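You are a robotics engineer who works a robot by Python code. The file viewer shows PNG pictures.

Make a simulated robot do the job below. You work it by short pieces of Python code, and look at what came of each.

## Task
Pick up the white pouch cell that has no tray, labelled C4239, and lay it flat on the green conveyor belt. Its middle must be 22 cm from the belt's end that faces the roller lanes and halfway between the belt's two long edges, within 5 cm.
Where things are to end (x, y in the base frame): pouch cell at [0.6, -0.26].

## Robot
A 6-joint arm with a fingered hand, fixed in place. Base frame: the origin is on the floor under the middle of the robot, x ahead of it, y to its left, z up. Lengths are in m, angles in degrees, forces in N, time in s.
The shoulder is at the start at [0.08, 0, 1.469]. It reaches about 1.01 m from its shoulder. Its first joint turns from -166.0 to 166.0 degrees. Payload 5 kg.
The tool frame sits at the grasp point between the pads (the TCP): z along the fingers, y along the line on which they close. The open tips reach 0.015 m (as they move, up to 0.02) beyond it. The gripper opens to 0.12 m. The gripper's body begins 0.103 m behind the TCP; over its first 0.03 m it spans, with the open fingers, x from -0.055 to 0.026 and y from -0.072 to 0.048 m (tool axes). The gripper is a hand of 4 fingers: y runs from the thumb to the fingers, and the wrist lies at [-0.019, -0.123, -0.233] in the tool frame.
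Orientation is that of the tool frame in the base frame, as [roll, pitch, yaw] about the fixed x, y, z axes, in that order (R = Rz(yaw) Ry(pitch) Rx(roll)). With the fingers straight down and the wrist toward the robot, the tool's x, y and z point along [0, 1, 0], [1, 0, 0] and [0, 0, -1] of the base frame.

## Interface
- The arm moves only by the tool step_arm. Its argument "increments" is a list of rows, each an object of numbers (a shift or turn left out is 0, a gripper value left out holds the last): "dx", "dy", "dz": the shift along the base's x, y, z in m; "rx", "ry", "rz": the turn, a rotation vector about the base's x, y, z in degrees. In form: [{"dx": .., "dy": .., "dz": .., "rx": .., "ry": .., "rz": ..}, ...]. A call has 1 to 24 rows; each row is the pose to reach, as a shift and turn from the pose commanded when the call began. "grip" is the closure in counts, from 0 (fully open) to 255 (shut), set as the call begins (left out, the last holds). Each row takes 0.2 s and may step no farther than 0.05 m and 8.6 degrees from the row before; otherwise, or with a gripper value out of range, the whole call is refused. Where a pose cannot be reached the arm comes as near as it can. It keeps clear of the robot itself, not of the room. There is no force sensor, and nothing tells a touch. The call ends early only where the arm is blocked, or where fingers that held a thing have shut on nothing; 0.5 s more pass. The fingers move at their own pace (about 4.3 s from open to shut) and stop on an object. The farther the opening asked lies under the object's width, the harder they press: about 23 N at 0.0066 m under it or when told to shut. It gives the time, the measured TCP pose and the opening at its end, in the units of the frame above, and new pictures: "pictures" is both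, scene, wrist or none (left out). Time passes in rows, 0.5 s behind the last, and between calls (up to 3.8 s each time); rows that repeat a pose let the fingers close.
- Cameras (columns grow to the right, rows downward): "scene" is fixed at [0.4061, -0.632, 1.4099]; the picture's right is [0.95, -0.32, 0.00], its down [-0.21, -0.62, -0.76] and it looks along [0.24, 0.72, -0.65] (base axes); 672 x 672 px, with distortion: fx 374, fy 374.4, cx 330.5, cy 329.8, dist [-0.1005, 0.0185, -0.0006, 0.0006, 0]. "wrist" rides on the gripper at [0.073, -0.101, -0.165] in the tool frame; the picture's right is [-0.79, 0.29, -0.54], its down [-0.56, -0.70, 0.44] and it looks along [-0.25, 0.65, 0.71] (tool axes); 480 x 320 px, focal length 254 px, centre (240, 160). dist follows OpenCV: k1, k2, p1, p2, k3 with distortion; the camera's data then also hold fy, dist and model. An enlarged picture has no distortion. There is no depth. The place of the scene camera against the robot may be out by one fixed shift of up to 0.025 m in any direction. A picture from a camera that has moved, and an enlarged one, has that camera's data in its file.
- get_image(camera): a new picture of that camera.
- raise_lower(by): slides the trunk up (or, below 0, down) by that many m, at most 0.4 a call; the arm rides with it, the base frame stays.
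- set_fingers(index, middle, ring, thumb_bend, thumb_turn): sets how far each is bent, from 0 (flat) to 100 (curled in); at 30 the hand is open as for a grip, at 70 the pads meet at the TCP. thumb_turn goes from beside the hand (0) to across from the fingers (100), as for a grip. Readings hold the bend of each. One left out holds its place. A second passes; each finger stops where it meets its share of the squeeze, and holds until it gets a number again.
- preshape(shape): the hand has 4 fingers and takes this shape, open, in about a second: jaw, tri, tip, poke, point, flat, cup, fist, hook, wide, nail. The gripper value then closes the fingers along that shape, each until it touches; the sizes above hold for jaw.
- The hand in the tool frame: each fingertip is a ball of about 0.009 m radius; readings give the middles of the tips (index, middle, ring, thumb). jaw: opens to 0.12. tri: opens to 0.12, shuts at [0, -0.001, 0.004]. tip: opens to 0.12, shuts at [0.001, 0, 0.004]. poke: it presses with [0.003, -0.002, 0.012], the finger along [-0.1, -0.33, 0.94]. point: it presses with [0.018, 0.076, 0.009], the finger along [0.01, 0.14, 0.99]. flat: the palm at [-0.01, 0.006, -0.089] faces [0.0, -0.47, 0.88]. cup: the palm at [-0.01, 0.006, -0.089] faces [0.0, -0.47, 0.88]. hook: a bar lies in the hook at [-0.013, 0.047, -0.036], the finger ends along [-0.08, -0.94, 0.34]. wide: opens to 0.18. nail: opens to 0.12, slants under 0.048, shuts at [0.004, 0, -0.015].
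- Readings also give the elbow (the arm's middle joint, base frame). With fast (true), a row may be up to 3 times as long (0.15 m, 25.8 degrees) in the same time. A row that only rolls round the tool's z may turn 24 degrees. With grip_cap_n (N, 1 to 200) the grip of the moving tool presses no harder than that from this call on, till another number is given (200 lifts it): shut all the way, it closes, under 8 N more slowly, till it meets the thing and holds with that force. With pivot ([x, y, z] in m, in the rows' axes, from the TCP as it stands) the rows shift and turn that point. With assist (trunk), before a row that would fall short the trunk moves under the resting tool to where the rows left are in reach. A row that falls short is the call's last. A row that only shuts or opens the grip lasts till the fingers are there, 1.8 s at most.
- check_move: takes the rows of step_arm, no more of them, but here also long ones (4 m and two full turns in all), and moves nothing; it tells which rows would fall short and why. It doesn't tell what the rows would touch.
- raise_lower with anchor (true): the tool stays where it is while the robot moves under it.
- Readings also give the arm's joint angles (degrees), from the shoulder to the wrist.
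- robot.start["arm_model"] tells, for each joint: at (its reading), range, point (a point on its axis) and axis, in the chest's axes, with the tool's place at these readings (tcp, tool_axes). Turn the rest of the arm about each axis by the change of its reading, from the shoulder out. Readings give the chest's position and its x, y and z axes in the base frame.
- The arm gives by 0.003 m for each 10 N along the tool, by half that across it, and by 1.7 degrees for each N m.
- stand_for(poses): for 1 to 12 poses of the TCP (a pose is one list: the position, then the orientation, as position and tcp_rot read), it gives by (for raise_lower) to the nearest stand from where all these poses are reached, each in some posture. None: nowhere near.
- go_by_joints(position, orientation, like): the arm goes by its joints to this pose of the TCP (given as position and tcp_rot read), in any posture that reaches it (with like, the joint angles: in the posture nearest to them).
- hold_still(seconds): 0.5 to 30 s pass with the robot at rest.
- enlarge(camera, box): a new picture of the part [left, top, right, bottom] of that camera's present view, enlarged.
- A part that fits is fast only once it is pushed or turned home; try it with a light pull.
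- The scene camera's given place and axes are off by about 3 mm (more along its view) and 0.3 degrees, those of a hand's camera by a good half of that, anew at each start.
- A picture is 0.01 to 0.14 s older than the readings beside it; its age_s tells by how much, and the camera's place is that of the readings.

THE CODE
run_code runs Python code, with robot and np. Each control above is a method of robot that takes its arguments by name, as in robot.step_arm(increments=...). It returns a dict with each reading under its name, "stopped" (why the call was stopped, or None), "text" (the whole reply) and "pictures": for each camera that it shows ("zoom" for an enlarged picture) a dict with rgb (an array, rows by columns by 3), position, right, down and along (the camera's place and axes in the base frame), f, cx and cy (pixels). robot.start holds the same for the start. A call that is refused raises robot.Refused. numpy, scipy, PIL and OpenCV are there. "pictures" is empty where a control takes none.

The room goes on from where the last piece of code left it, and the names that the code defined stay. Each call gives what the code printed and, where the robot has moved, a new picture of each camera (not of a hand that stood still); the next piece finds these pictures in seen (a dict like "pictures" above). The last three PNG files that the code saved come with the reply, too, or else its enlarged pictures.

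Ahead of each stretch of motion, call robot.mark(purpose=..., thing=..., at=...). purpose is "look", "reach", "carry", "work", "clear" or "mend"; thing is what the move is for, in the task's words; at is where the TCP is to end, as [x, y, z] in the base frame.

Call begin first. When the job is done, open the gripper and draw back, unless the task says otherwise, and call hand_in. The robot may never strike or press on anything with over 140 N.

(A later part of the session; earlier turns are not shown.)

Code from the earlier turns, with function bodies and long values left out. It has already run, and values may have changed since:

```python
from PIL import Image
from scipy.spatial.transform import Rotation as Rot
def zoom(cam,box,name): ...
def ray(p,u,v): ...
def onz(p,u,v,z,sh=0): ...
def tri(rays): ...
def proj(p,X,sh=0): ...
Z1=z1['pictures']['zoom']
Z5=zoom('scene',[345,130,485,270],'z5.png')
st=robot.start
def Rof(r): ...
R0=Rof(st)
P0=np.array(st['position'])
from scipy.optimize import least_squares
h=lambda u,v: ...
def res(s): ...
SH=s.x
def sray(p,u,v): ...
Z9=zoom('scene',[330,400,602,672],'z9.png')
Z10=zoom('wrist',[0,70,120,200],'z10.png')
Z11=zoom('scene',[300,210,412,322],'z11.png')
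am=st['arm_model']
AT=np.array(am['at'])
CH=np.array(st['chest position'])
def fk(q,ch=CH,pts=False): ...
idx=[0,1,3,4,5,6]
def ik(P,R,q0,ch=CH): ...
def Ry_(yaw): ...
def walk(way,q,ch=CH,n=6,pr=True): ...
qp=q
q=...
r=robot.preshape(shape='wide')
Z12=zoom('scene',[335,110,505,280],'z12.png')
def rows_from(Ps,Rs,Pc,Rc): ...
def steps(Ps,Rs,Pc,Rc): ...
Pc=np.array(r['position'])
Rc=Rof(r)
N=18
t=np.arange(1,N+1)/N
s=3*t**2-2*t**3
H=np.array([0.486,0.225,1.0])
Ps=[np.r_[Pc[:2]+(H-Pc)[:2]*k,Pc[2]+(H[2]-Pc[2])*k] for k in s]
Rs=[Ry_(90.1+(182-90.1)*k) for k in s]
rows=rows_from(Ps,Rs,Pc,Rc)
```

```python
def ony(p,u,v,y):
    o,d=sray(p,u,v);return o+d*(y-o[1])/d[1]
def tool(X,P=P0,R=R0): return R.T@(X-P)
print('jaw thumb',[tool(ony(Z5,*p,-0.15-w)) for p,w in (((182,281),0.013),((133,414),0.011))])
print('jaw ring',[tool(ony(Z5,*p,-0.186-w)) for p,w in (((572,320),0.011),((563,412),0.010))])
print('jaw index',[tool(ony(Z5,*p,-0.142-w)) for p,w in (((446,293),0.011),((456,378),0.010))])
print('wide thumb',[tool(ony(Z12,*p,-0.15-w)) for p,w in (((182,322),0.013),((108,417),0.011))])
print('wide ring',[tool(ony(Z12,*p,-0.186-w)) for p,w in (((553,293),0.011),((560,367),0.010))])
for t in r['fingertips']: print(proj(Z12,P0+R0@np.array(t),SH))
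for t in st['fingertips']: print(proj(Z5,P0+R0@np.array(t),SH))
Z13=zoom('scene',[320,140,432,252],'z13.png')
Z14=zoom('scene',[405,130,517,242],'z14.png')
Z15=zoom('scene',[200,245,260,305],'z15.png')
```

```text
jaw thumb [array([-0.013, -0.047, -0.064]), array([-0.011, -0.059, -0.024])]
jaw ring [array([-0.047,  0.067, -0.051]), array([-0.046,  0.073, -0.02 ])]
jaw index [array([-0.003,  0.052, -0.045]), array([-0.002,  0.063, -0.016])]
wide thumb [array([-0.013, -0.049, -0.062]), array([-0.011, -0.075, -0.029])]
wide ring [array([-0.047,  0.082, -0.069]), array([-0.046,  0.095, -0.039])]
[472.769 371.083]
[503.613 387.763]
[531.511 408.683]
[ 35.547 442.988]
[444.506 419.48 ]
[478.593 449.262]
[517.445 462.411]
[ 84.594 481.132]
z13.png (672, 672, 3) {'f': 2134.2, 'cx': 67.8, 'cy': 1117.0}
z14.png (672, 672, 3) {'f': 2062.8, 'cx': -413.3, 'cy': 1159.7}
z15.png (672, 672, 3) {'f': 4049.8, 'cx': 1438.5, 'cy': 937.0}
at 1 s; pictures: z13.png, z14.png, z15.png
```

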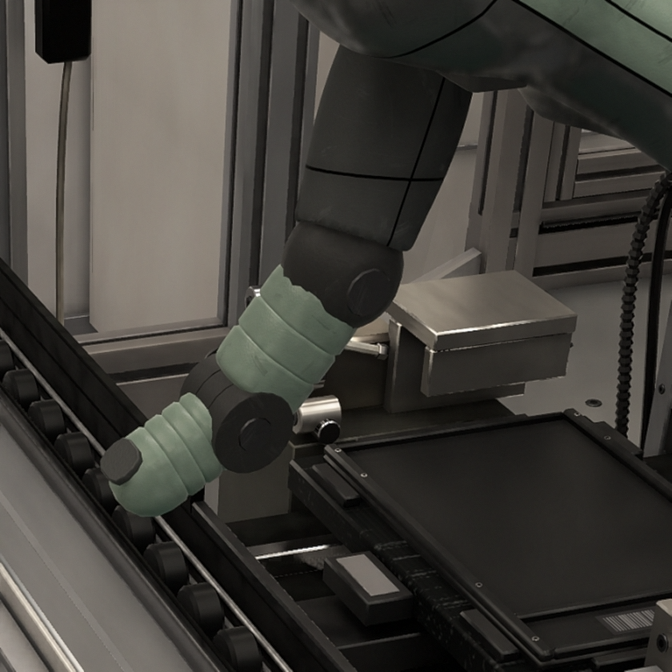

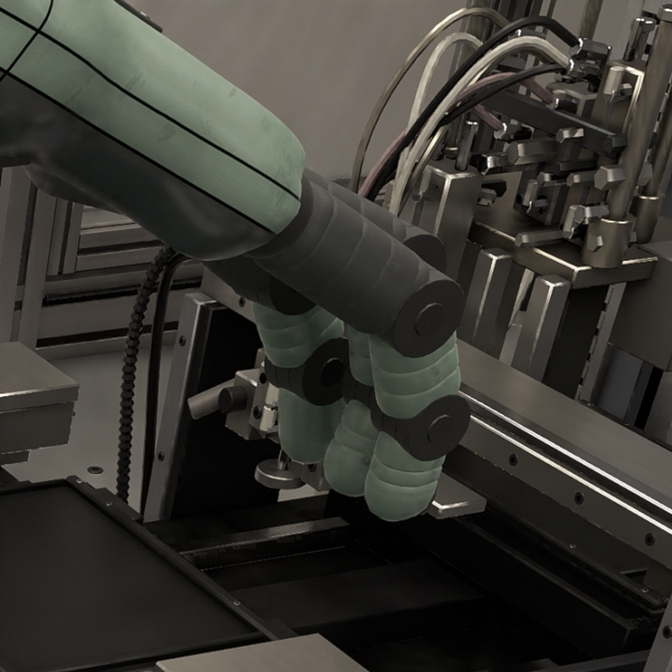

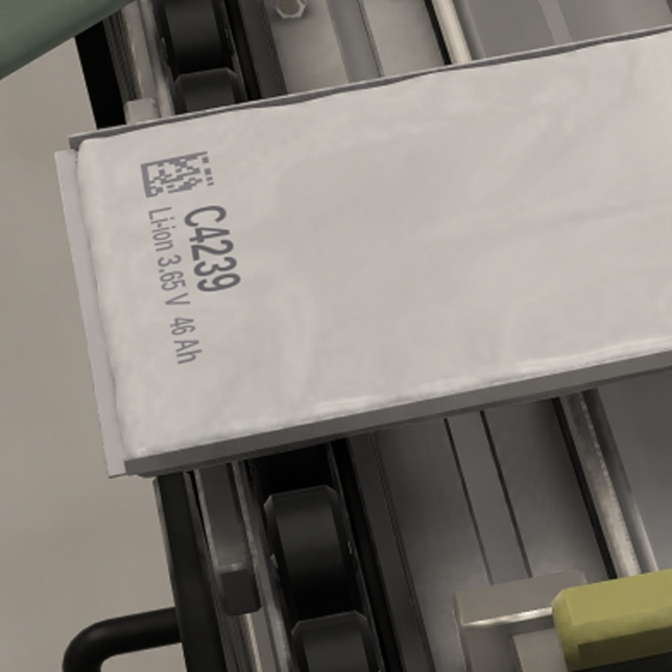

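```python
print('wide index DIP',tool(ony(Z14,329,369,-0.152)),'ring DIP',tool(ony(Z14,440,430,-0.196)))
r=robot.set_fingers(thumb_bend=18);print(r['text'])
Z16=zoom('scene',[335,110,505,280],'z16.png')
def Rt(yaw,tilt): return Ry_(yaw)@Rot.from_euler('x',tilt,degrees=True).as_matrix()
q=AT
for k in np.linspace(0,1,9):
    H=np.array([0.486,0.225,0.985])
    q,e=ik(P0+(H-P0)*k,Rt(90+92*k,7.3*k),q);print(q.round(0),round(e,4))
```

```text
wide index DIP [-0.002  0.091 -0.04 ] ring DIP [-0.046  0.095 -0.039]
time_s: 2.0
position: [0.6984, -0.1499, 1.1625]
tcp_rot: [-180.0, 0.0, 90.1]
gripper_width: 0.1643
shape: fingers
bend: [14.0, 15.0, 12.0, 27.0, 100.0]
fingertips: [[0.0078, 0.0977, -0.0193], [-0.0139, 0.0987, -0.0187], [-0.0363, 0.1, -0.0235], [-0.0222, -0.0778, -0.0049]]
joint angles: [18.8, 36.4, 0.0, 102.9, 11.5, -103.4, -12.5]
elbow: [0.3367, -0.0879, 1.1632]
trunk travel left (down, up): [-0.748, 0.092]
chest position: [0.001, -0.0007, 1.4696]
chest axes: [[1.0, 0.0, -0.0001], [0.0, 1.0, 0.0001], [0.0001, -0.0001, 1.0]]
z16.png (672, 672, 3) {'f': 1379.4, 'cx': -12.3, 'cy': 855.7}
[  19.   36.    0.  103.   12. -103.  -13.] 0.0
[  17.   32.    0.  107.   17. -106.  -19.] 0.0
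[  14.   28.    0.  110.   21. -108.  -25.] 0.0
[  11.   24.    0.  112.   25. -109.  -31.] 0.0
[   7.   21.    0.  113.   28. -110.  -37.] 0.0
[   2.   19.    0.  113.   30. -111.  -43.] 0.0
[  -4.   16.    0.  112.   31. -111.  -49.] 0.0
[ -10.   15.    0.  110.   31. -111.  -55.] 0.0
[ -17.   14.    0.  107.   31. -110.  -61.] 0.0
at 2 s; pictures: scene, wrist, z16.png
```

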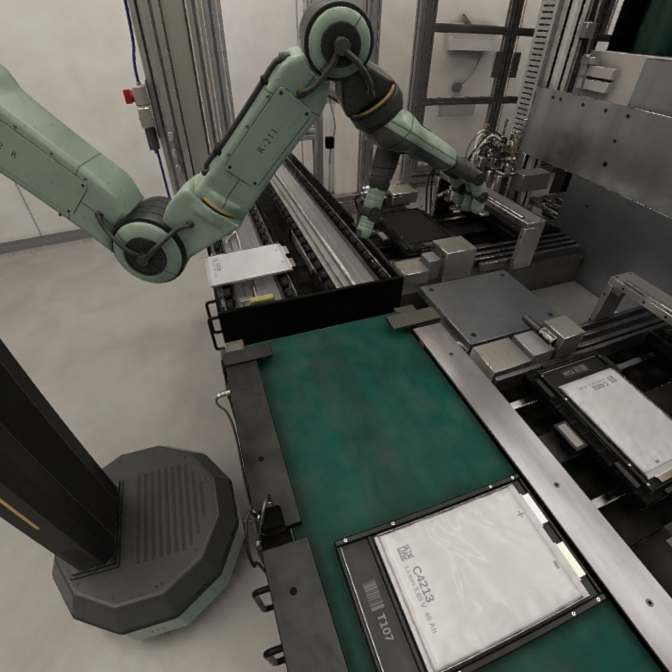

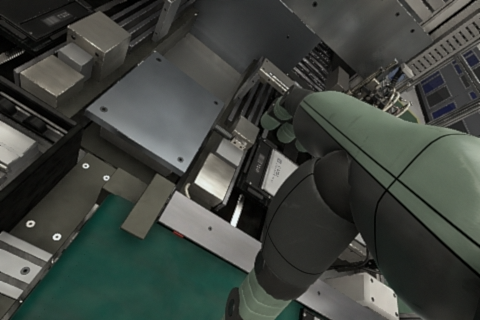

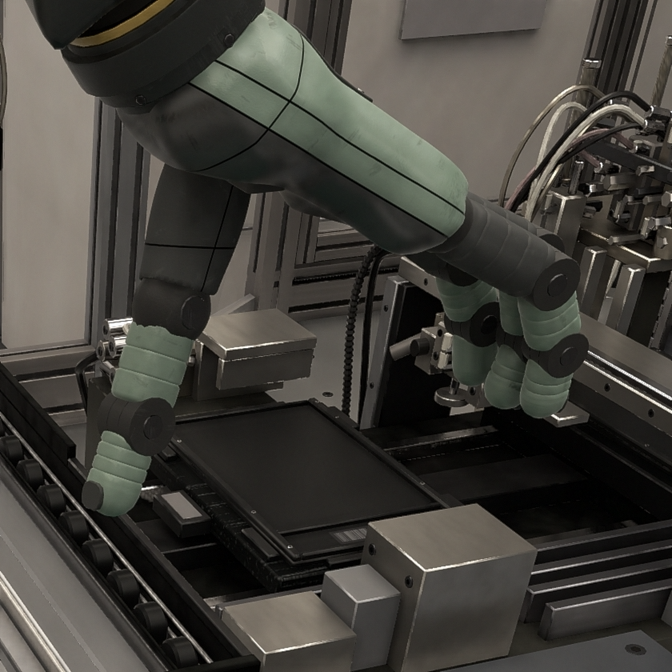

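```python
print('thumb MCP',tool(ony(Z16,194,315,-0.15-0.01-0.013)),'IP',tool(ony(Z16,154,427,-0.15-0.017-0.011)))
print('ring DIP',tool(ony(Z16,570,357,-0.196)),'index DIP',tool(ony(Z16,487,323,-0.152)))
Pc=np.array(r['position']);Rc=Rof(r)
N=18;t=np.arange(1,N+1)/N;s=3*t**2-2*t**3
H=np.array([0.470,0.222,0.985])
Ps=[Pc+(H-Pc)*k for k in s];Rs=[Rt(90.1+(183-90.1)*k,6*k) for k in s]
print(steps(Ps,Rs,Pc,Rc))
rows=rows_from(Ps,Rs,Pc,Rc)
c=robot.check_move(increments=rows)['text'];print(c)
if c.startswith('every row'):
    robot.mark(purpose='reach',thing='white pouch cell C4239',at=[0.47,0.222,0.9])
    r=robot.step_arm(increments=rows,pictures='both');print(r['text'])
    W1=r['pictures']['wrist'];Image.fromarray(W1['rgb']).resize((1440,960),Image.LANCZOS).save('w1.png')
    Z17=zoom('scene',[190,185,320,315],'z17.png')
```

```text
thumb MCP [-0.023 -0.05  -0.068] IP [-0.028 -0.064 -0.03 ]
ring DIP [-0.046  0.099 -0.043] index DIP [-0.002  0.092 -0.041]
(np.float64(0.03910093451296079), np.float64(7.725846950361))
every row is in reach
fingertips at the last pose, as now bent (base frame): [[0.457, 0.321, 0.994], [0.479, 0.324, 0.994], [0.501, 0.326, 0.998], [0.496, 0.147, 0.999]]
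time_s: 6.0
position: [0.47, 0.224, 0.9858]
tcp_rot: [-173.6, 0.2, -177.3]
gripper_width: 0.1634
shape: fingers
bend: [14.0, 15.0, 12.0, 23.0, 100.0]
fingertips: [[0.0078, 0.0977, -0.0193], [-0.0139, 0.0987, -0.0187], [-0.0363, 0.1, -0.0235], [-0.0217, -0.0767, -0.0037]]
joint angles: [-17.3, 12.5, 0.0, 110.3, 31.8, -110.8, -60.8]
elbow: [0.2009, 0.0381, 1.0791]
joints allow a turn about the tool's z of: [130.0, -10.0]
trunk travel left (down, up): [-0.748, 0.092]
chest position: [0.0011, -0.0005, 1.4696]
chest axes: [[1.0, 0.0, -0.0001], [0.0, 1.0, -0.0001], [0.0001, 0.0001, 1.0]]
z17.png (672, 672, 3) {'f': 1871.8, 'cx': 724.6, 'cy': 745.5}
at 6 s; pictures: scene, wrist, w1.png, z17.png
```

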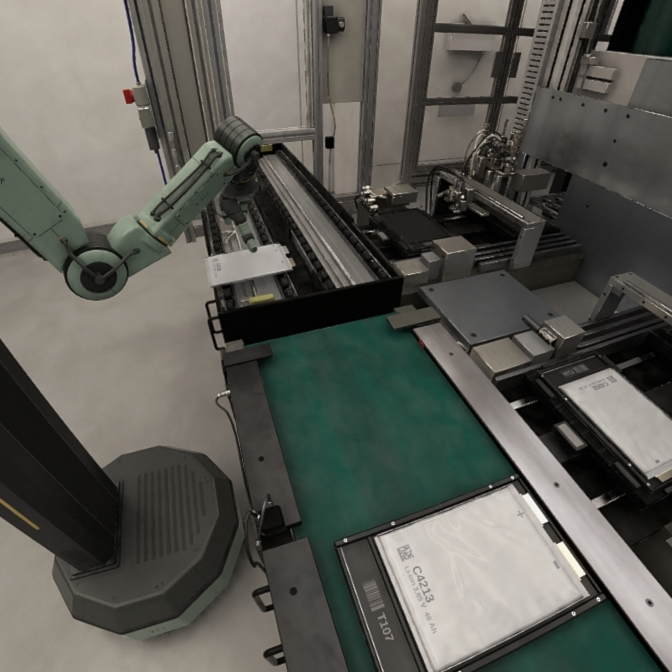

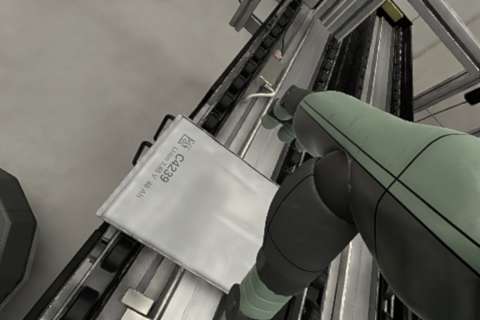

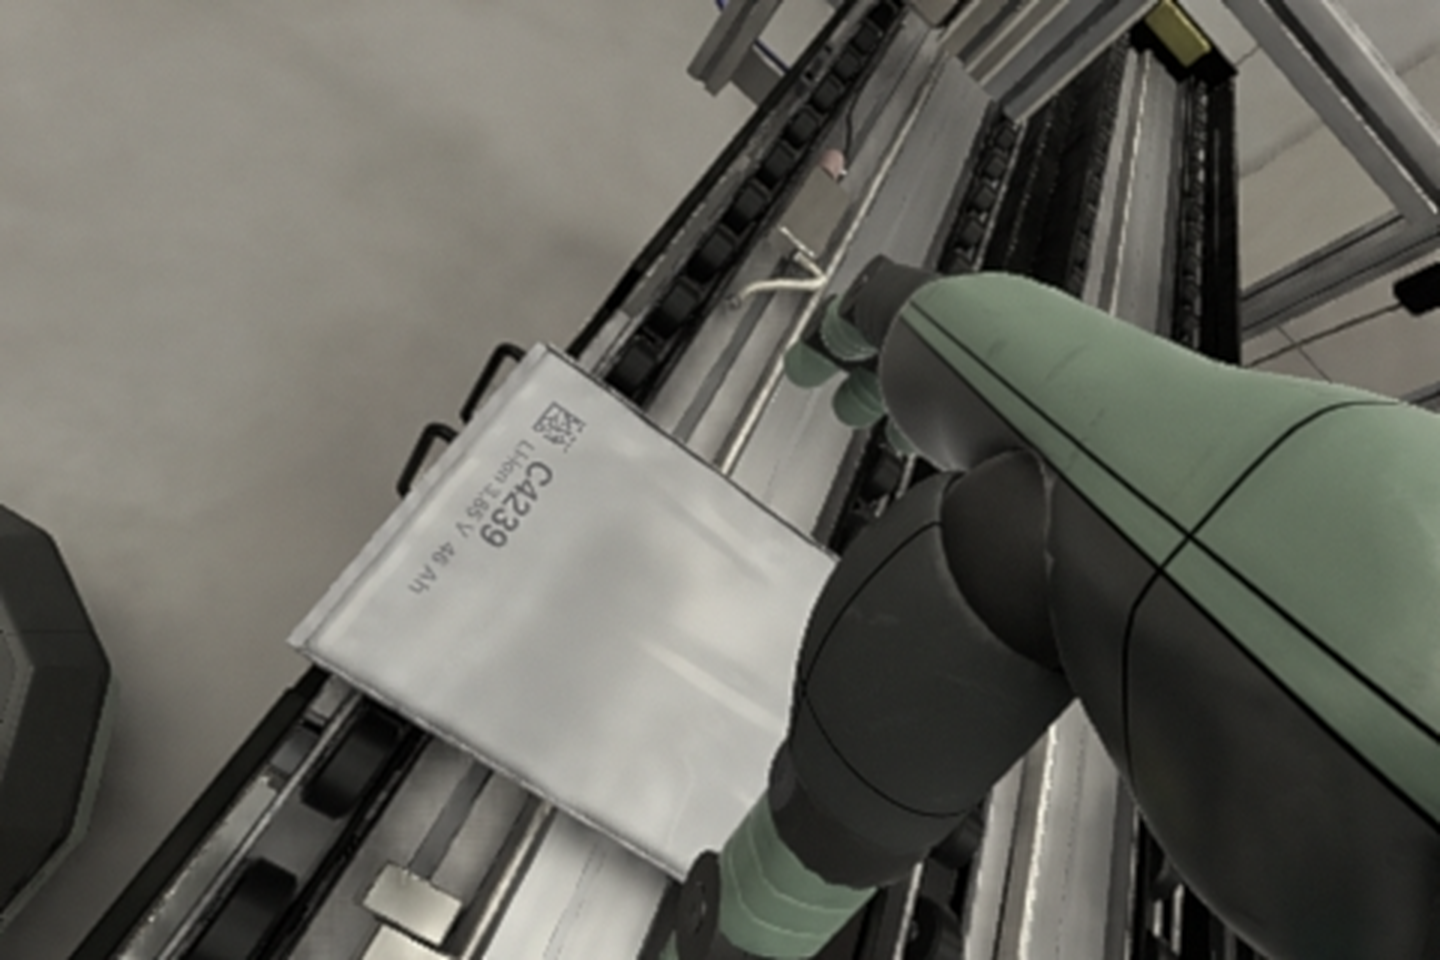

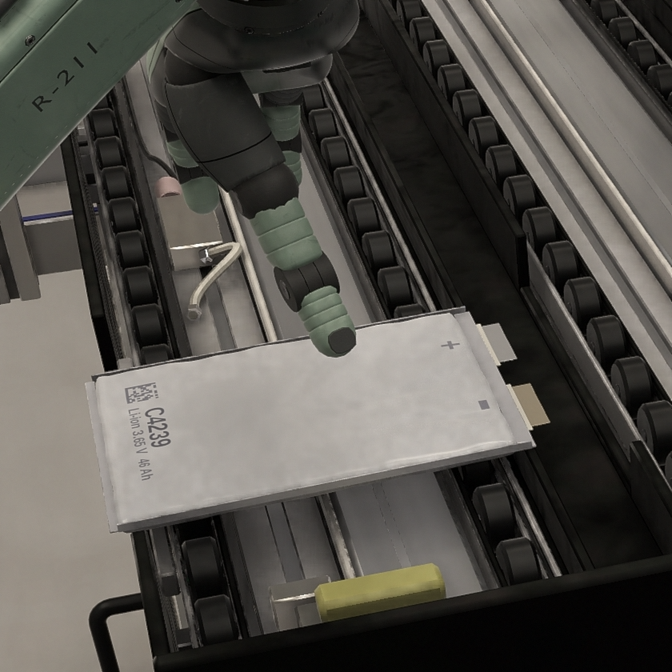

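```python
Pcmd,Rcmd=Ps[-1],Rs[-1]
def wz(box,name):
    z=zoom('wrist',box,name);Image.fromarray(z['rgb']).resize((1440,960),Image.LANCZOS).save(name);return z
ZA=wz([130,105,250,185],'za.png')
ZB=wz([85,190,250,300],'zb.png')
ZC=zoom('scene',[250,235,305,290],'zc.png')
for t in r['fingertips']:
    X=np.array(r['position'])+Rof(r)@np.array(t);print(X,proj(Z17,X,SH),proj(W1,X)*3)
```

```text
za.png (320, 480, 3) {'f': 1016.1, 'cx': 440.0, 'cy': 220.0}
zb.png (320, 480, 3) {'f': 739.0, 'cx': 450.9, 'cy': -87.3}
zc.png (672, 672, 3) {'f': 4496.7, 'cx': 978.8, 'cy': 1151.1}
[0.458 0.323 0.994] [198.79  195.948] [810.597 363.331]
[0.479 0.325 0.993] [241.501 189.731] [858.95  400.815]
[0.501 0.328 0.998] [282.964 172.809] [917.785 429.365]
[0.495 0.149 0.998] [329.459 334.807] [ 694.411 1004.226]
at 6 s; pictures: za.png, zb.png, zc.png
```

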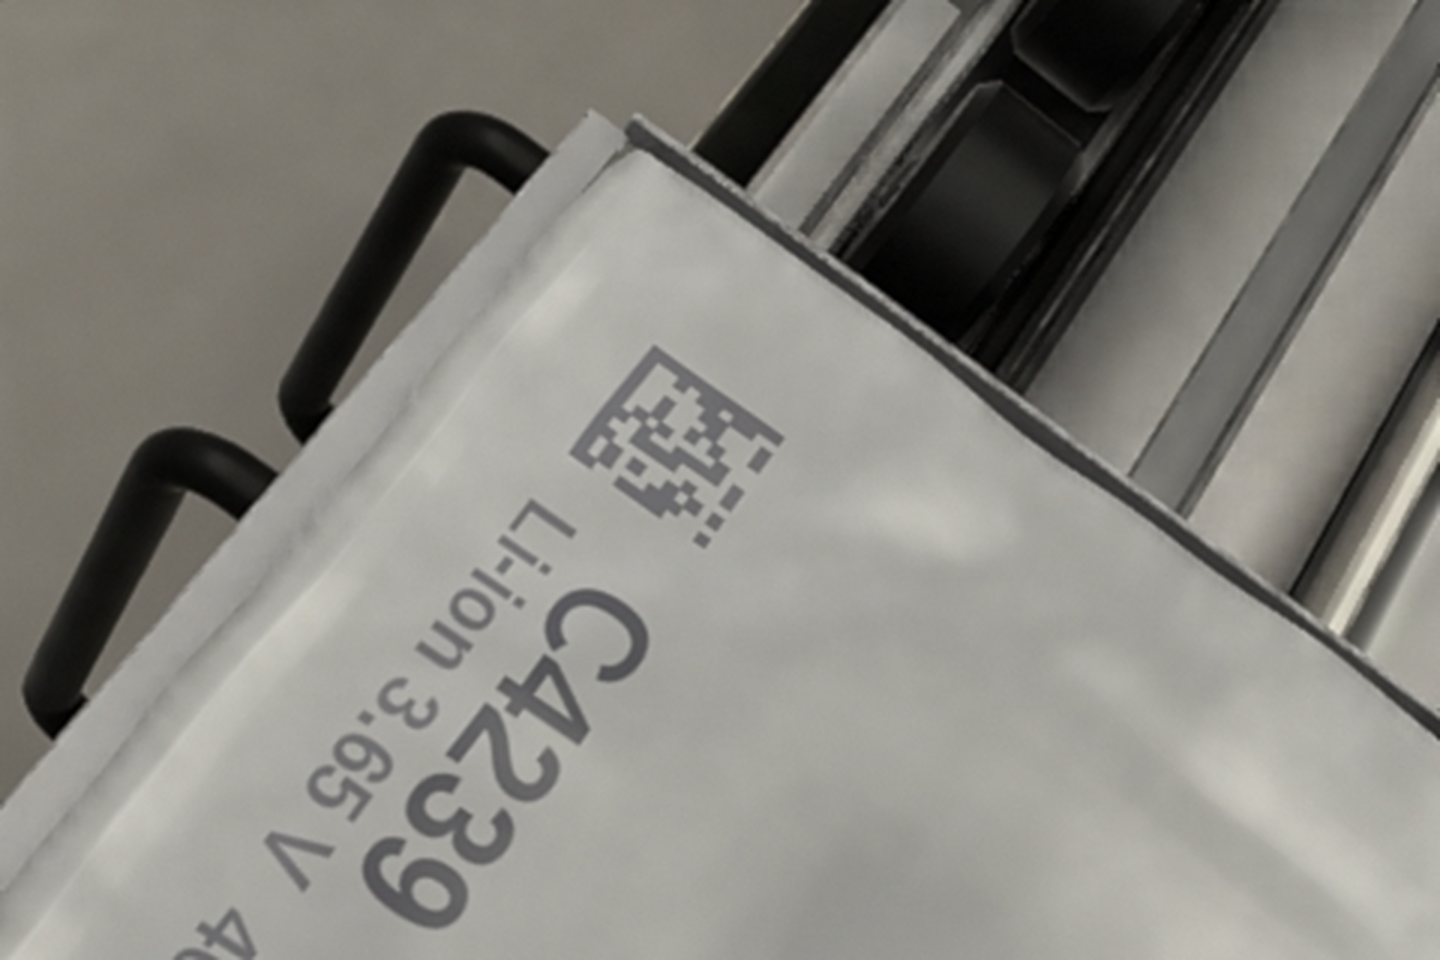

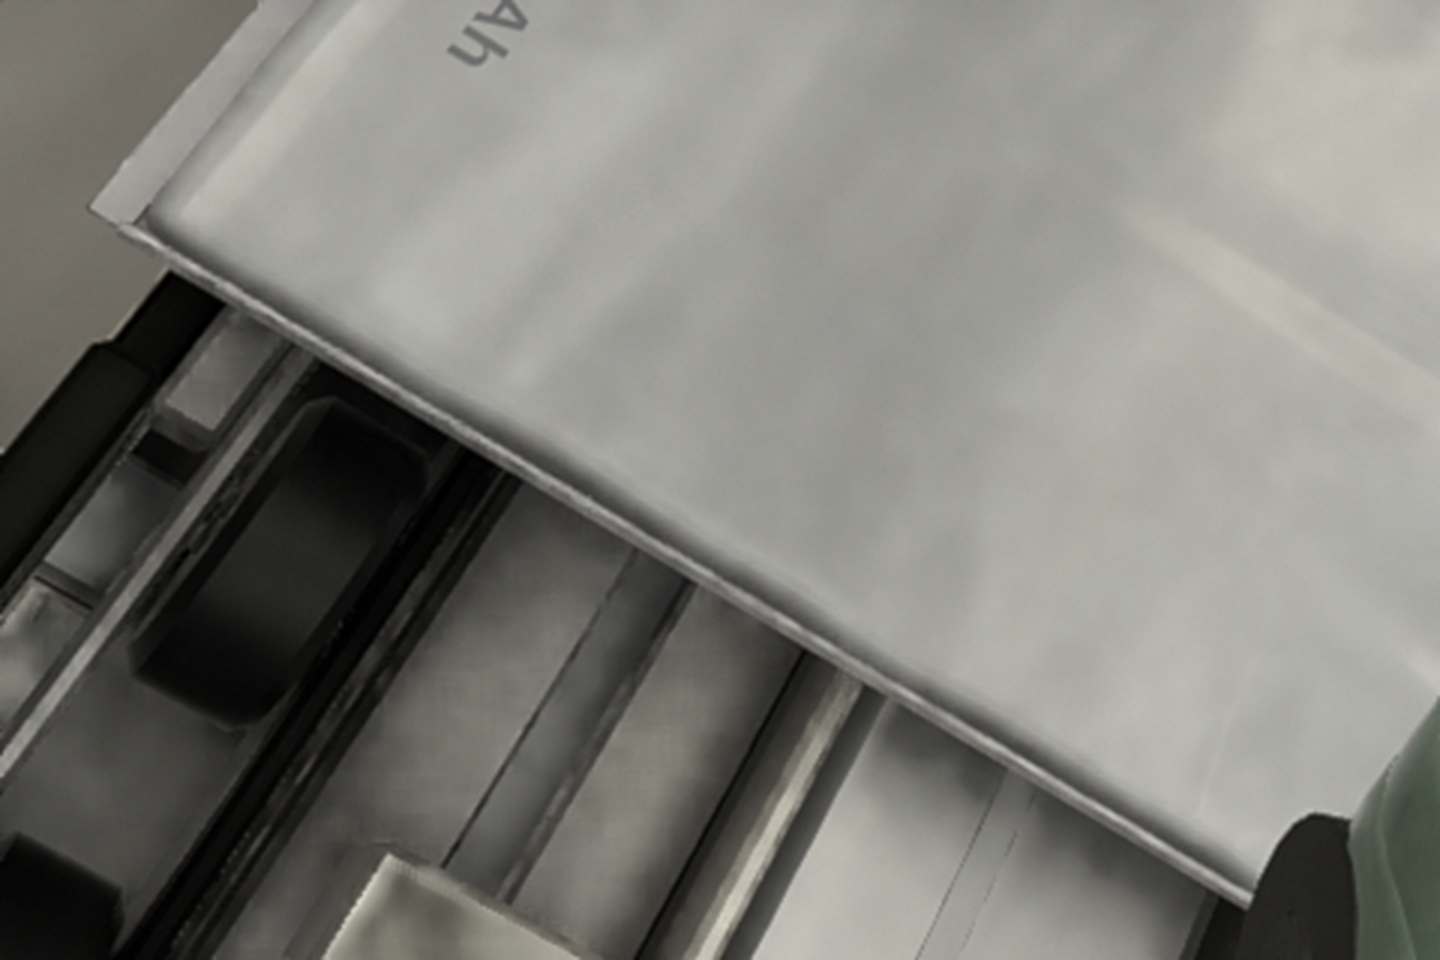

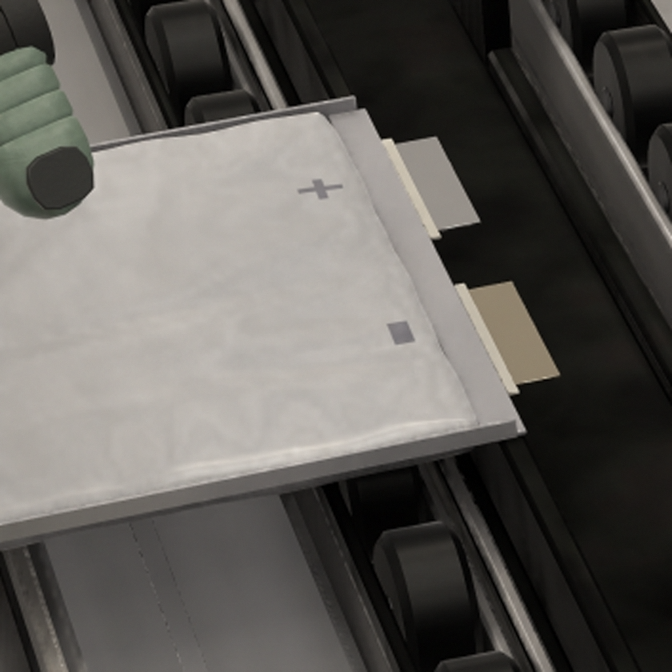

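```python
np.set_printoptions(precision=4,suppress=True,linewidth=150)
g=lambda u,v:(u/3,v/3)
M2={'qr1':((Z15,140,163),(ZA,*g(655,345))),
'qr2':((Z15,207,151),(ZA,*g(785,438))),
'qr3':((Z15,149,198),(ZA,*g(569,453))),
'qr4':((Z15,214,184),(ZA,*g(703,549))),
'seam far':((Z15,55,152),(ZA,*g(590,109))),
'fold far top':((Z15,69,134),(ZA,*g(634,115))),
'seam near':((Z15,108,476),(ZB,*g(89,208))),
'fold near top':((Z15,124,462),(ZB,*g(121,230))),
'h top':((Z15,194,355),(ZB,*g(508,57))),
'stopper block':((Z15,455,594),(ZB,*g(390,855))),
'hose end':((Z17,194,312),(W1,*g(732,301))),
}
for k,(a,b) in M2.items(): print(k,*tri([sray(*a),ray(*b)]))
# lines along y: intersect planes
def plane(rf,p,a,b):
    o,d1=rf(p,*a);_,d2=rf(p,*b);n=np.cross(d1,d2);n/=np.linalg.norm(n);return n,n@o
def line_at(pl1,pl2,y): return np.linalg.solve(np.array([pl1[0],pl2[0],[0,1,0]]),[pl1[1],pl2[1],y])
print('tube',line_at(plane(sray,Z17,(270,335),(347,570)),plane(ray,ZB,g(838,675),g(680,955)),0.16))
print('floor stripe',line_at(plane(sray,ZC,(140,522),(195,670)),plane(ray,ZB,g(1022,780),g(937,955)),0.16))
for z in (0.904,0.907,0.910):
    print(z,'far',[onz(ZA,*g(*p),z) for p in ((636,114),(1440,718))],onz(W1,*g(838,556),z))
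    print('  near',[onz(ZB,*g(*p),z) for p in ((120,234),(1248,906))])
    print('  scene far',onz(Z15,69,134,z,SH),onz(ZC,355,96,z,SH),'near',onz(Z15,124,462,z,SH),onz(ZC,516,422,z,SH))
print('near face',[ony(Z15,*p,0.169) for p in ((400,411),(402,428),(403,434))])
```

```text
qr1 [0.4    0.313  0.8994] [np.float64(0.0005786699965709272), np.float64(0.0005786699965709557)]
qr2 [0.4159 0.3135 0.8994] [np.float64(0.0007407669106766387), np.float64(0.0007407669106765757)]
qr3 [0.4001 0.2977 0.8981] [np.float64(0.000928833550145839), np.float64(0.0009288335501458038)]
qr4 [0.4158 0.2974 0.8991] [np.float64(0.0008278308826058162), np.float64(0.0008278308826057978)]
seam far [0.3801 0.3354 0.894 ] [np.float64(0.0006807989346493088), np.float64(0.0006807989346493151)]
fold far top [0.3843 0.3349 0.8985] [np.float64(0.000796298456642723), np.float64(0.000796298456642712)]
seam near [0.3805 0.1871 0.8929] [np.float64(0.0006374692264598462), np.float64(0.0006374692264597989)]
fold near top [0.3846 0.1863 0.8962] [np.float64(0.0006172969172556405), np.float64(0.0006172969172555937)]
h top [0.4047 0.2229 0.898 ] [np.float64(0.0002717576974874135), np.float64(0.000271757697487486)]
stopper block [0.4481 0.151  0.8694] [np.float64(0.0008435812515888576), np.float64(0.000843581251588821)]
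hose end [0.446  0.4753 0.8544] [np.float64(0.0014144204445144296), np.float64(0.0014144204445144656)]
tube [0.4906 0.16   0.8398]
floor stripe [0.5185 0.16   0.8492]
0.904 far [array([0.384 , 0.3311, 0.904 ]), array([0.4902, 0.3328, 0.904 ])] [0.5415 0.3358 0.904 ]
  near [array([0.3847, 0.1845, 0.904 ]), array([0.5302, 0.1855, 0.904 ])]
  scene far [0.3855 0.3245 0.904 ] [0.5899 0.3356 0.904 ] near [0.3858 0.174  0.904 ] [0.5902 0.1839 0.904 ]
0.907 far [array([0.3841, 0.3289, 0.907 ]), array([0.4891, 0.3305, 0.907 ])] [0.5398 0.3334 0.907 ]
  near [array([0.3849, 0.184 , 0.907 ]), array([0.5287, 0.1849, 0.907 ])]
  scene far [0.3857 0.3189 0.907 ] [0.5889 0.3299 0.907 ] near [0.386  0.1692 0.907 ] [0.5892 0.1791 0.907 ]
0.91 far [array([0.3843, 0.3266, 0.91  ]), array([0.4881, 0.3283, 0.91  ])] [0.5382 0.3311 0.91  ]
  near [array([0.385 , 0.1834, 0.91  ]), array([0.5272, 0.1843, 0.91  ])]
  scene far [0.3859 0.3132 0.91  ] [0.5879 0.3242 0.91  ] near [0.3862 0.1645 0.91  ] [0.5882 0.1743 0.91  ]
near face [array([0.4455, 0.169 , 0.9077]), array([0.4452, 0.169 , 0.9033]), array([0.4452, 0.169 , 0.9018])]
at 6 s; pictures: none, as the robot has not moved
```

```python
def line_x(pl1,pl2,x): return np.linalg.solve(np.array([pl1[0],pl2[0],[1,0,0]]),[pl1[1],pl2[1],x])
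ZD=wz([200,120,305,200],'zd.png')
pf=plane(sray,Z1,(71,257),(507,176));pn=plane(sray,Z1,(101,431),(585,332))
def plane2(r1,r2):
    n=np.cross(r1[1],r2[1]);n/=np.linalg.norm(n);return n,n@r1[0]
pf=plane2(sray(Z15,69,134),sray(ZC,355,96));pn=plane2(sray(Z15,124,462),sray(ZC,516,422))
wf=plane2(ray(ZA,*g(636,114)),ray(W1,*g(838,556)));wn=plane(ray,ZB,g(120,232),g(1248,902))
for x in (0.385,0.485,0.59): print(line_x(pf,wf,x),line_x(pn,wn,x))
print('near face',[ony(Z15,*p,0.1862) for p in ((400,411),(402,428),(403,434))])
print('near face',[ony(ZC,*p,0.1862) for p in ((100,505),(102,524),(103,532))])
print('body ends',onz(Z15,100,300,0.895,SH),onz(ZC,405,265,0.9,SH))
ZE=zoom('scene',[262,258,302,298],'ze.png')
ZF=zoom('scene',[200,268,240,308],'zf.png')
```

```text
zd.png (320, 480, 3) {'f': 1016.1, 'cx': 190.0, 'cy': 160.0}
[0.385  0.3355 0.8982] [0.385  0.1861 0.8963]
[0.485  0.3369 0.9003] [0.485  0.1863 0.8992]
[0.59   0.3382 0.9026] [0.59   0.1866 0.9023]
near face [array([0.4461, 0.1862, 0.8969]), array([0.4458, 0.1862, 0.8924]), array([0.4457, 0.1862, 0.8908])]
near face [array([0.5025, 0.1862, 0.9001]), array([0.5023, 0.1862, 0.8956]), array([0.5023, 0.1862, 0.8936])]
body ends [0.3857 0.2593 0.895 ] [0.5844 0.2622 0.9   ]
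ze.png (672, 672, 3) {'f': 5045.0, 'cx': 993.8, 'cy': 1037.3}
zf.png (672, 672, 3) {'f': 5045.0, 'cx': 1844.4, 'cy': 906.1}
at 6 s; pictures: zd.png, ze.png, zf.png
```

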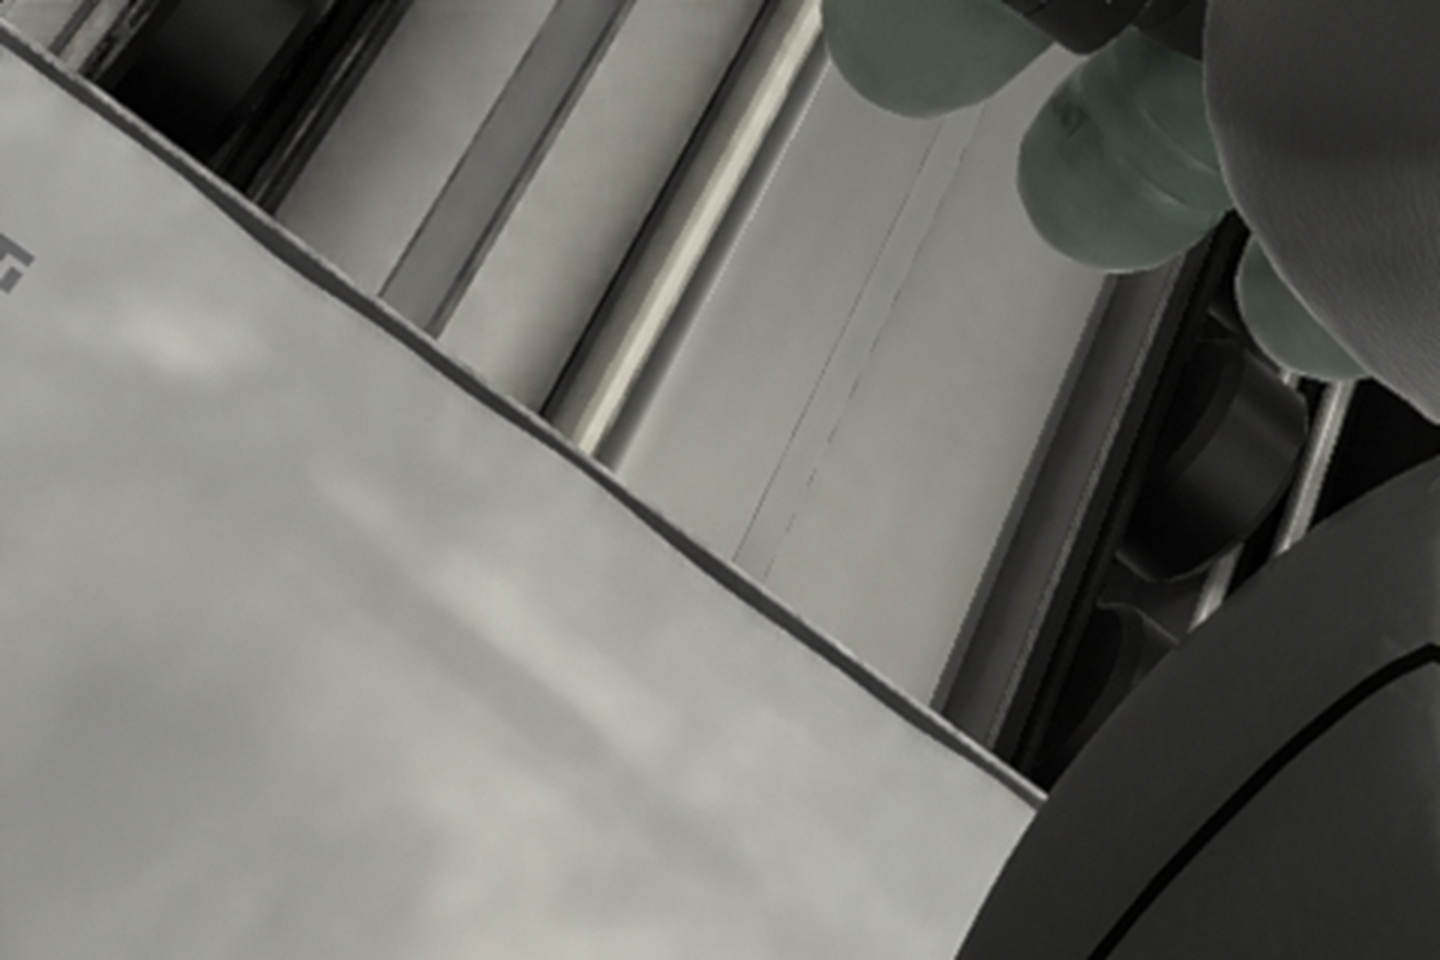

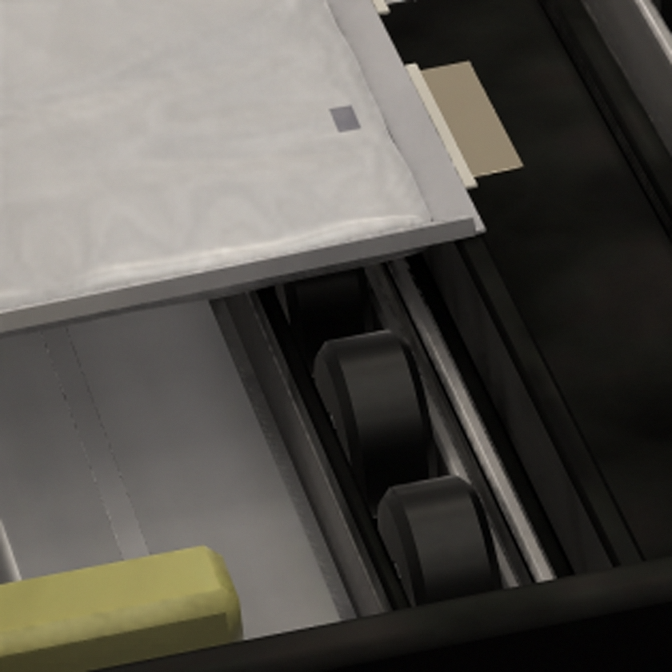

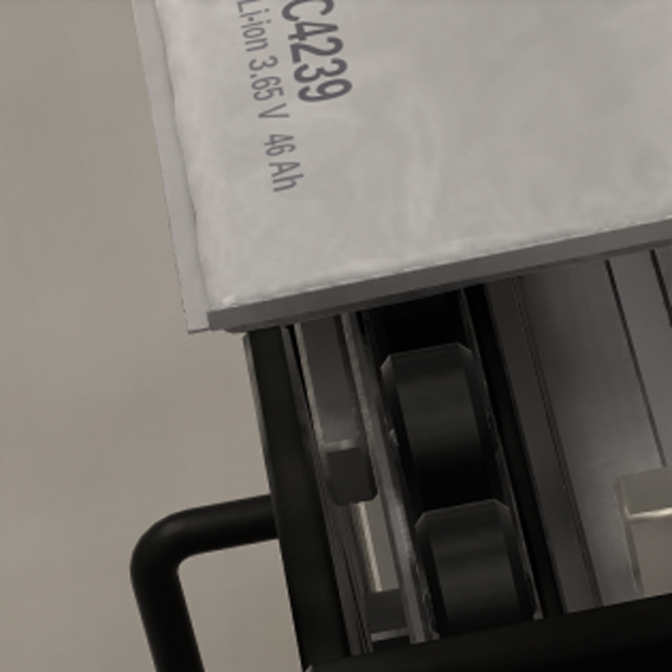

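```python
T=np.array(r['fingertips']);Tc=T.copy();Tc[3]=[-0.0217,-0.072,-0.001]
def fit(yfar,ztop,xc=0.487):
    def f(v):
        R=Rot.from_rotvec(v[3:]).as_matrix()@Rt(178,6);X=v[:3]+Tc@R.T
        e=[]
        for i in range(3):
            dx=X[i,0]-0.485
            e+=[X[i,1]-(yfar+0.008*dx+0.0097),X[i,2]-(ztop+0.02*dx-0.0055)]
        e+=[X[3,2]-(ztop-0.005),(X[3,0]+X[1,0])/2-xc,0.2*(X[3,0]-X[1,0])]
        return np.array(e)*1000
    v=least_squares(f,[0.47,0.25,0.89,0,0,0]).x
    return v[:3],Rot.from_rotvec(v[3:]).as_matrix()@Rt(178,6)
PG,RGr=fit(0.3369,0.900)
print(PG,Rot.from_matrix(RGr).as_euler('xyz',degrees=True));print(PG+T@RGr.T);print(ik(PG,RGr,r['joint angles']))
from scipy.spatial.transform import Slerp
def slerp(Ra,Rb,k): return Rot.from_rotvec(Rot.from_matrix(Rb@Ra.T).as_rotvec()*k).as_matrix()@Ra
def bez(C,k):
    C=[np.array(c,float) for c in C]
    while len(C)>1: C=[a*(1-k)+b*k for a,b in zip(C[:-1],C[1:])]
    return C[0]
def ease(N):
    t=np.arange(1,N+1)/N;return 3*t**2-2*t**3
Pc=np.array(r['position']);Rc=Rof(r)
P1=PG+[0,0.008,0.022]
s=ease(7);Ps=[bez([Pc,P1+[0,0.006,0.035],P1],k) for k in s];Rs=[slerp(Rc,RGr,k) for k in s]
rows=rows_from(Ps,Rs,Pc,Rc)
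c=robot.check_move(increments=rows)['text'];print(c)
if c.startswith('every row'):
    robot.mark(purpose='reach',thing='white pouch cell C4239',at=[float(x) for x in PG])
    r=robot.step_arm(increments=rows,pictures='both');print(r['text'])
    W2=robot.get_image(camera='wrist')['pictures']['wrist'];Image.fromarray(W2['rgb']).resize((1440,960),Image.LANCZOS).save('w2.png')
    Z18=zoom('scene',[195,205,307,317],'z18.png')
    print(np.array(r['position'])+np.array(r['fingertips'])@Rof(r).T)
    print(W2['position'],r['pictures']['wrist']['position'],W1['position'],ZA['position'])
```

```text
[0.468 0.247 0.887] [-173.1632   -3.9671  177.1172]
[[0.4657 0.3465 0.895 ]
 [0.4873 0.3463 0.8928]
 [0.5101 0.347  0.8958]
 [0.4867 0.1702 0.8982]]
(array([-19.8929,   9.8395,   0.    ,  96.0294,  29.281 , -95.8499, -60.4938]), np.float64(4.599481541883913e-13))
every row is in reach
fingertips at the last pose, as now bent (base frame): [[0.466, 0.353, 0.917], [0.488, 0.353, 0.916], [0.51, 0.354, 0.918], [0.487, 0.176, 0.92]]
time_s: 7.7
position: [0.4677, 0.2533, 0.9093]
tcp_rot: [-173.6, -4.2, 177.4]
gripper_width: 0.1634
shape: fingers
bend: [14.0, 15.0, 12.0, 23.0, 100.0]
fingertips: [[0.0078, 0.0977, -0.0193], [-0.0139, 0.0987, -0.0187], [-0.0363, 0.1, -0.0235], [-0.0217, -0.0767, -0.0037]]
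joint angles: [-20.3, 11.0, 0.0, 98.2, 29.9, -98.6, -58.5]
elbow: [0.19, 0.0408, 1.0785]
joints allow a turn about the tool's z of: [140.0, -40.0]
trunk travel left (down, up): [-0.748, 0.092]
chest position: [0.0009, -0.0005, 1.4696]
chest axes: [[1.0, 0.0, 0.0], [0.0, 1.0, -0.0001], [0.0, 0.0001, 1.0]]
z18.png (672, 672, 3) {'f': 2178.1, 'cx': 808.9, 'cy': 745.1}
[[0.465  0.3528 0.9181]
 [0.4866 0.3527 0.9158]
 [0.5094 0.3535 0.9188]
 [0.4868 0.1765 0.9199]]
[0.4039 0.1746 1.0889] [0.4039 0.1746 1.0889] [0.4004 0.1377 1.1612] [0.4004 0.1377 1.1612]
at 8 s; pictures: scene, wrist, w2.png, z18.png
```

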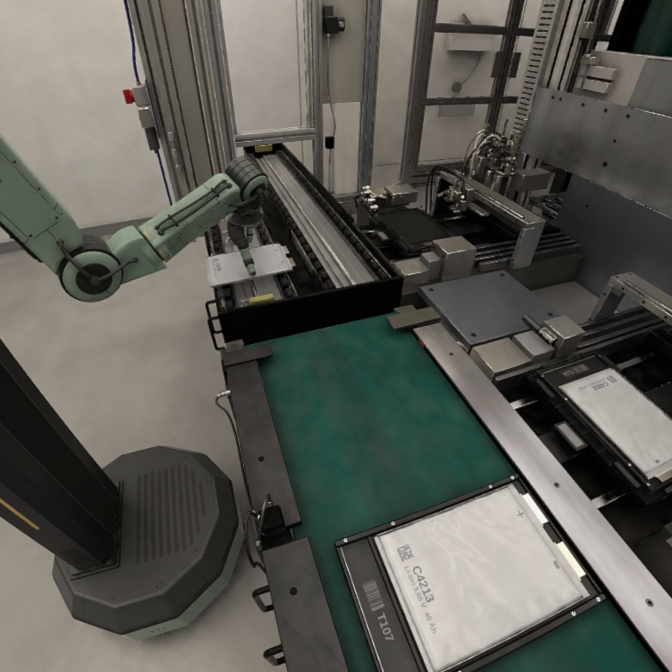

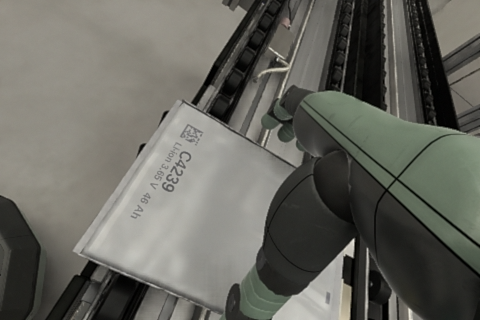

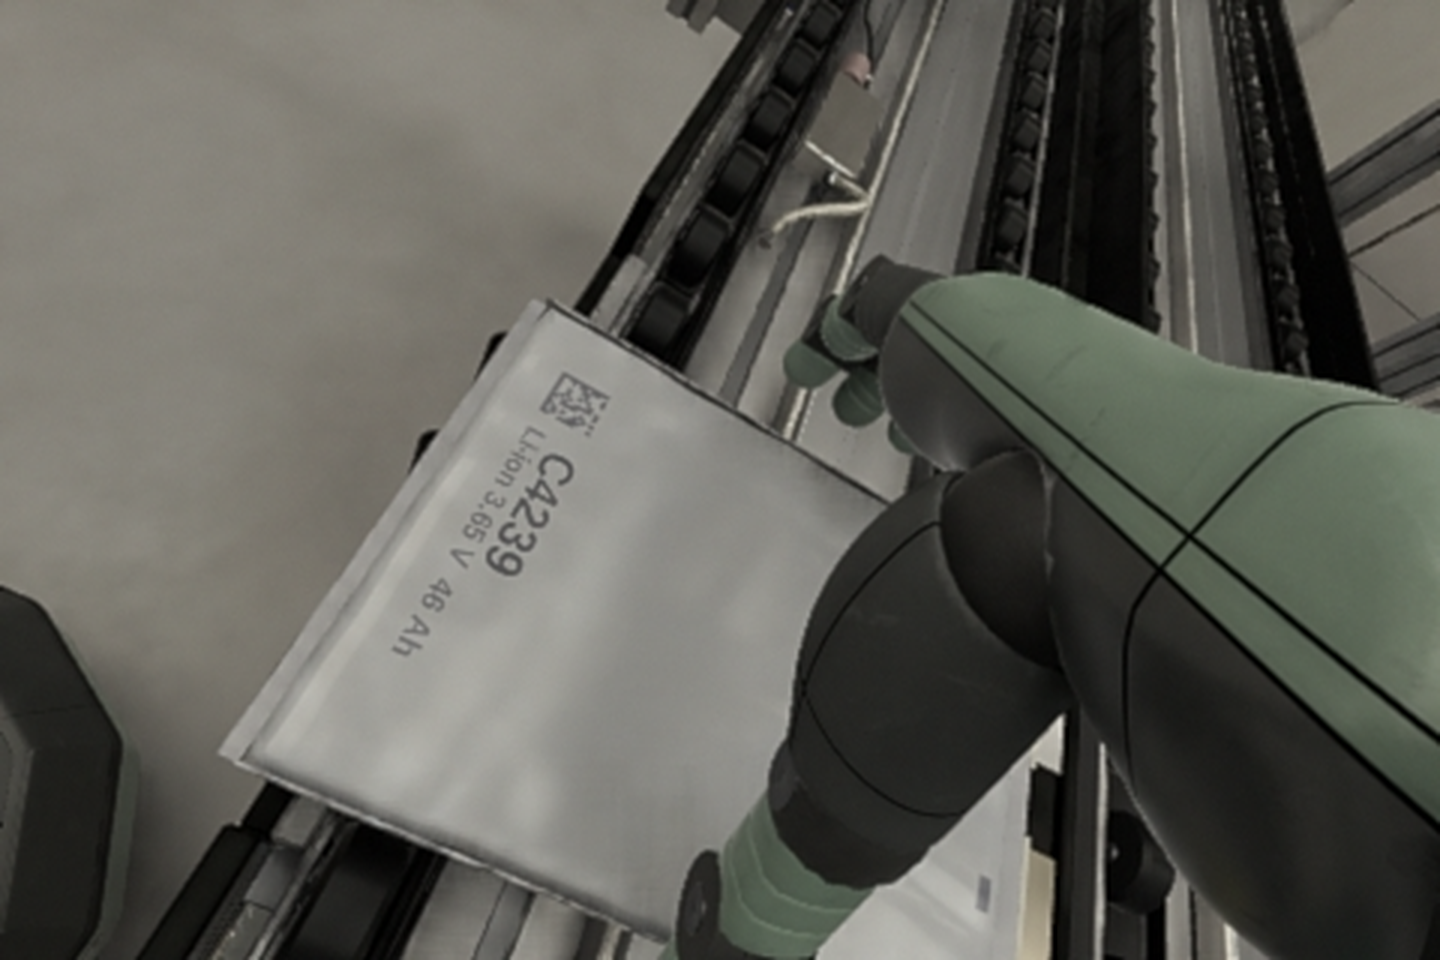

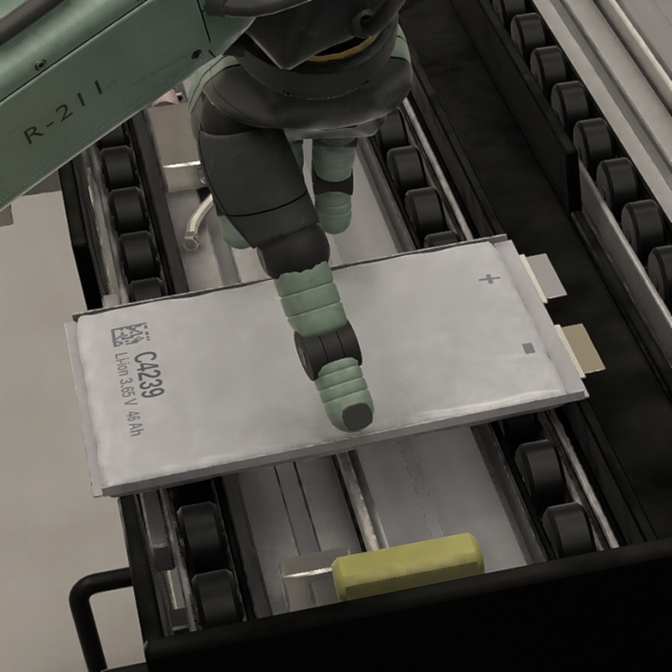

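```python
X=np.array(r['position'])+np.array(r['fingertips'])@Rof(r).T
for x in X: print(proj(Z18,x,SH),proj(W2,x)*3)
for k,p in {'qr1':(564,373),'qr2':(611,396),'qr3':(540,410),'qr4':(588,438),'seam far':(532,297),'seam near':(218,752),'fold near top':(235,764),'fold far top':(550,299)}.items():
    a,b=M2[k];print(k,tri([sray(*a),ray(W2,*g(*p))])[0],tri([ray(*b),ray(W2,*g(*p))])[0])
print('minus',tri([sray(ZC,401,333),ray(W2,*g(984,894))]))
wf=plane(ray,W2,g(550,298),g(891,497));wn=plane(ray,W2,g(235,766),g(665,944))
for x in (0.385,0.485,0.59): print(line_x(pf,wf,x),line_x(pn,wn,x))
```

```text
[235.3893 230.6647] [812.0186 365.4165]
[282.4332 228.1973] [860.4827 403.2822]
[329.3601 214.4755] [919.5334 432.2258]
[343.7014 410.1683] [ 692.659  1013.1975]
qr1 [0.3996 0.3115 0.9003] [0.3989 0.3166 0.8936]
qr2 [0.4154 0.3143 0.8989] [0.4142 0.3085 0.9067]
qr3 [0.3997 0.2971 0.8984] [0.3989 0.2918 0.9073]
qr4 [0.4154 0.2966 0.8995] [0.4153 0.3054 0.8856]
seam far [0.3795 0.3339 0.8951] [0.3795 0.3293 0.9016]
seam near [0.3802 0.1876 0.8927] [0.3794 0.1876 0.8915]
fold near top [0.3845 0.1866 0.8961] [0.3837 0.1867 0.8947]
fold far top [0.3843 0.3336 0.8993] [0.3831 0.337  0.8956]
minus (array([0.5754, 0.2299, 0.9012]), [np.float64(0.0012395630336197653), np.float64(0.0012395630336198657)])
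[0.385  0.3348 0.8985] [0.385  0.1863 0.8962]
[0.485  0.3372 0.9001] [0.485  0.1871 0.8987]
[0.59   0.3397 0.9018] [0.59   0.188  0.9014]
at 8 s; pictures: none, as the robot has not moved
```

```python
Pc=np.array(r['position']);Rc=Rof(r)
PG2=PG+[0,0.0008,-0.0005]
s=ease(4);Ps=[bez([Pc,(Pc+PG2)/2+[0,0.001,0],PG2],k) for k in s];Rs=[slerp(Rc,RGr,k) for k in s]
rows=rows_from(Ps,Rs,Pc,Rc)
robot.mark(purpose='reach',thing='white pouch cell C4239',at=[float(x) for x in PG2])
r=robot.step_arm(increments=rows);print(r['text'])
def tipsb(r): return np.array(r['position'])+np.array(r['fingertips'])@Rof(r).T
print(tipsb(r))
if r['stopped'] is None and np.linalg.norm(np.array(r['position'])-PG2)<0.0025:
    r=robot.set_fingers(thumb_bend=55);print(r['text']);print(tipsb(r))
W3=robot.get_image(camera='wrist')['pictures']['wrist'];Image.fromarray(W3['rgb']).resize((1440,960),Image.LANCZOS).save('w3.png')
Z19=zoom('scene',[195,205,307,317],'z19.png')
```

```text
time_s: 9.0
position: [0.47, 0.2478, 0.8865]
tcp_rot: [-172.9, -3.9, 176.8]
gripper_width: 0.1634
shape: fingers
bend: [14.0, 15.0, 12.0, 29.0, 100.0]
fingertips: [[0.0078, 0.0977, -0.0193], [-0.0139, 0.0987, -0.0187], [-0.0363, 0.1, -0.0235], [-0.0228, -0.0768, -0.0042]]
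joint angles: [-19.9, 10.1, 0.0, 95.7, 29.0, -95.7, -60.3]
elbow: [0.1826, 0.0357, 1.0754]
joints allow a turn about the tool's z of: [140.0, -40.0]
trunk travel left (down, up): [-0.748, 0.092]
chest position: [0.001, -0.0007, 1.4696]
chest axes: [[1.0, 0.0, -0.0001], [0.0, 1.0, 0.0], [0.0001, 0.0, 1.0]]
[[0.4683 0.3474 0.8941]
 [0.4899 0.3471 0.8919]
 [0.5126 0.3477 0.895 ]
 [0.4894 0.1709 0.8986]]
time_s: 9.9
position: [0.4687, 0.2473, 0.8867]
tcp_rot: [-172.5, -3.6, 176.7]
gripper_width: 0.1578
shape: fingers
bend: [13.0, 15.0, 12.0, 22.0, 100.0]
fingertips: [[0.0079, 0.1, -0.0209], [-0.0144, 0.1009, -0.0189], [-0.0367, 0.1002, -0.0232], [-0.0242, -0.0692, -0.0019]]
joint angles: [-20.2, 10.2, 0.0, 96.0, 28.4, -96.0, -60.0]
elbow: [0.1828, 0.0382, 1.075]
trunk travel left (down, up): [-0.748, 0.092]
chest position: [0.0008, -0.0006, 1.4696]
chest axes: [[1.0, 0.0, 0.0001], [0.0, 1.0, 0.0], [-0.0001, 0.0, 1.0]]
[[0.4672 0.3494 0.8948]
 [0.4893 0.3488 0.8914]
 [0.5118 0.3474 0.8943]
 [0.4896 0.1776 0.8961]]
z19.png (672, 672, 3) {'f': 2178.1, 'cx': 808.9, 'cy': 745.1}
at 10 s; pictures: scene, wrist, w3.png, z19.png
```

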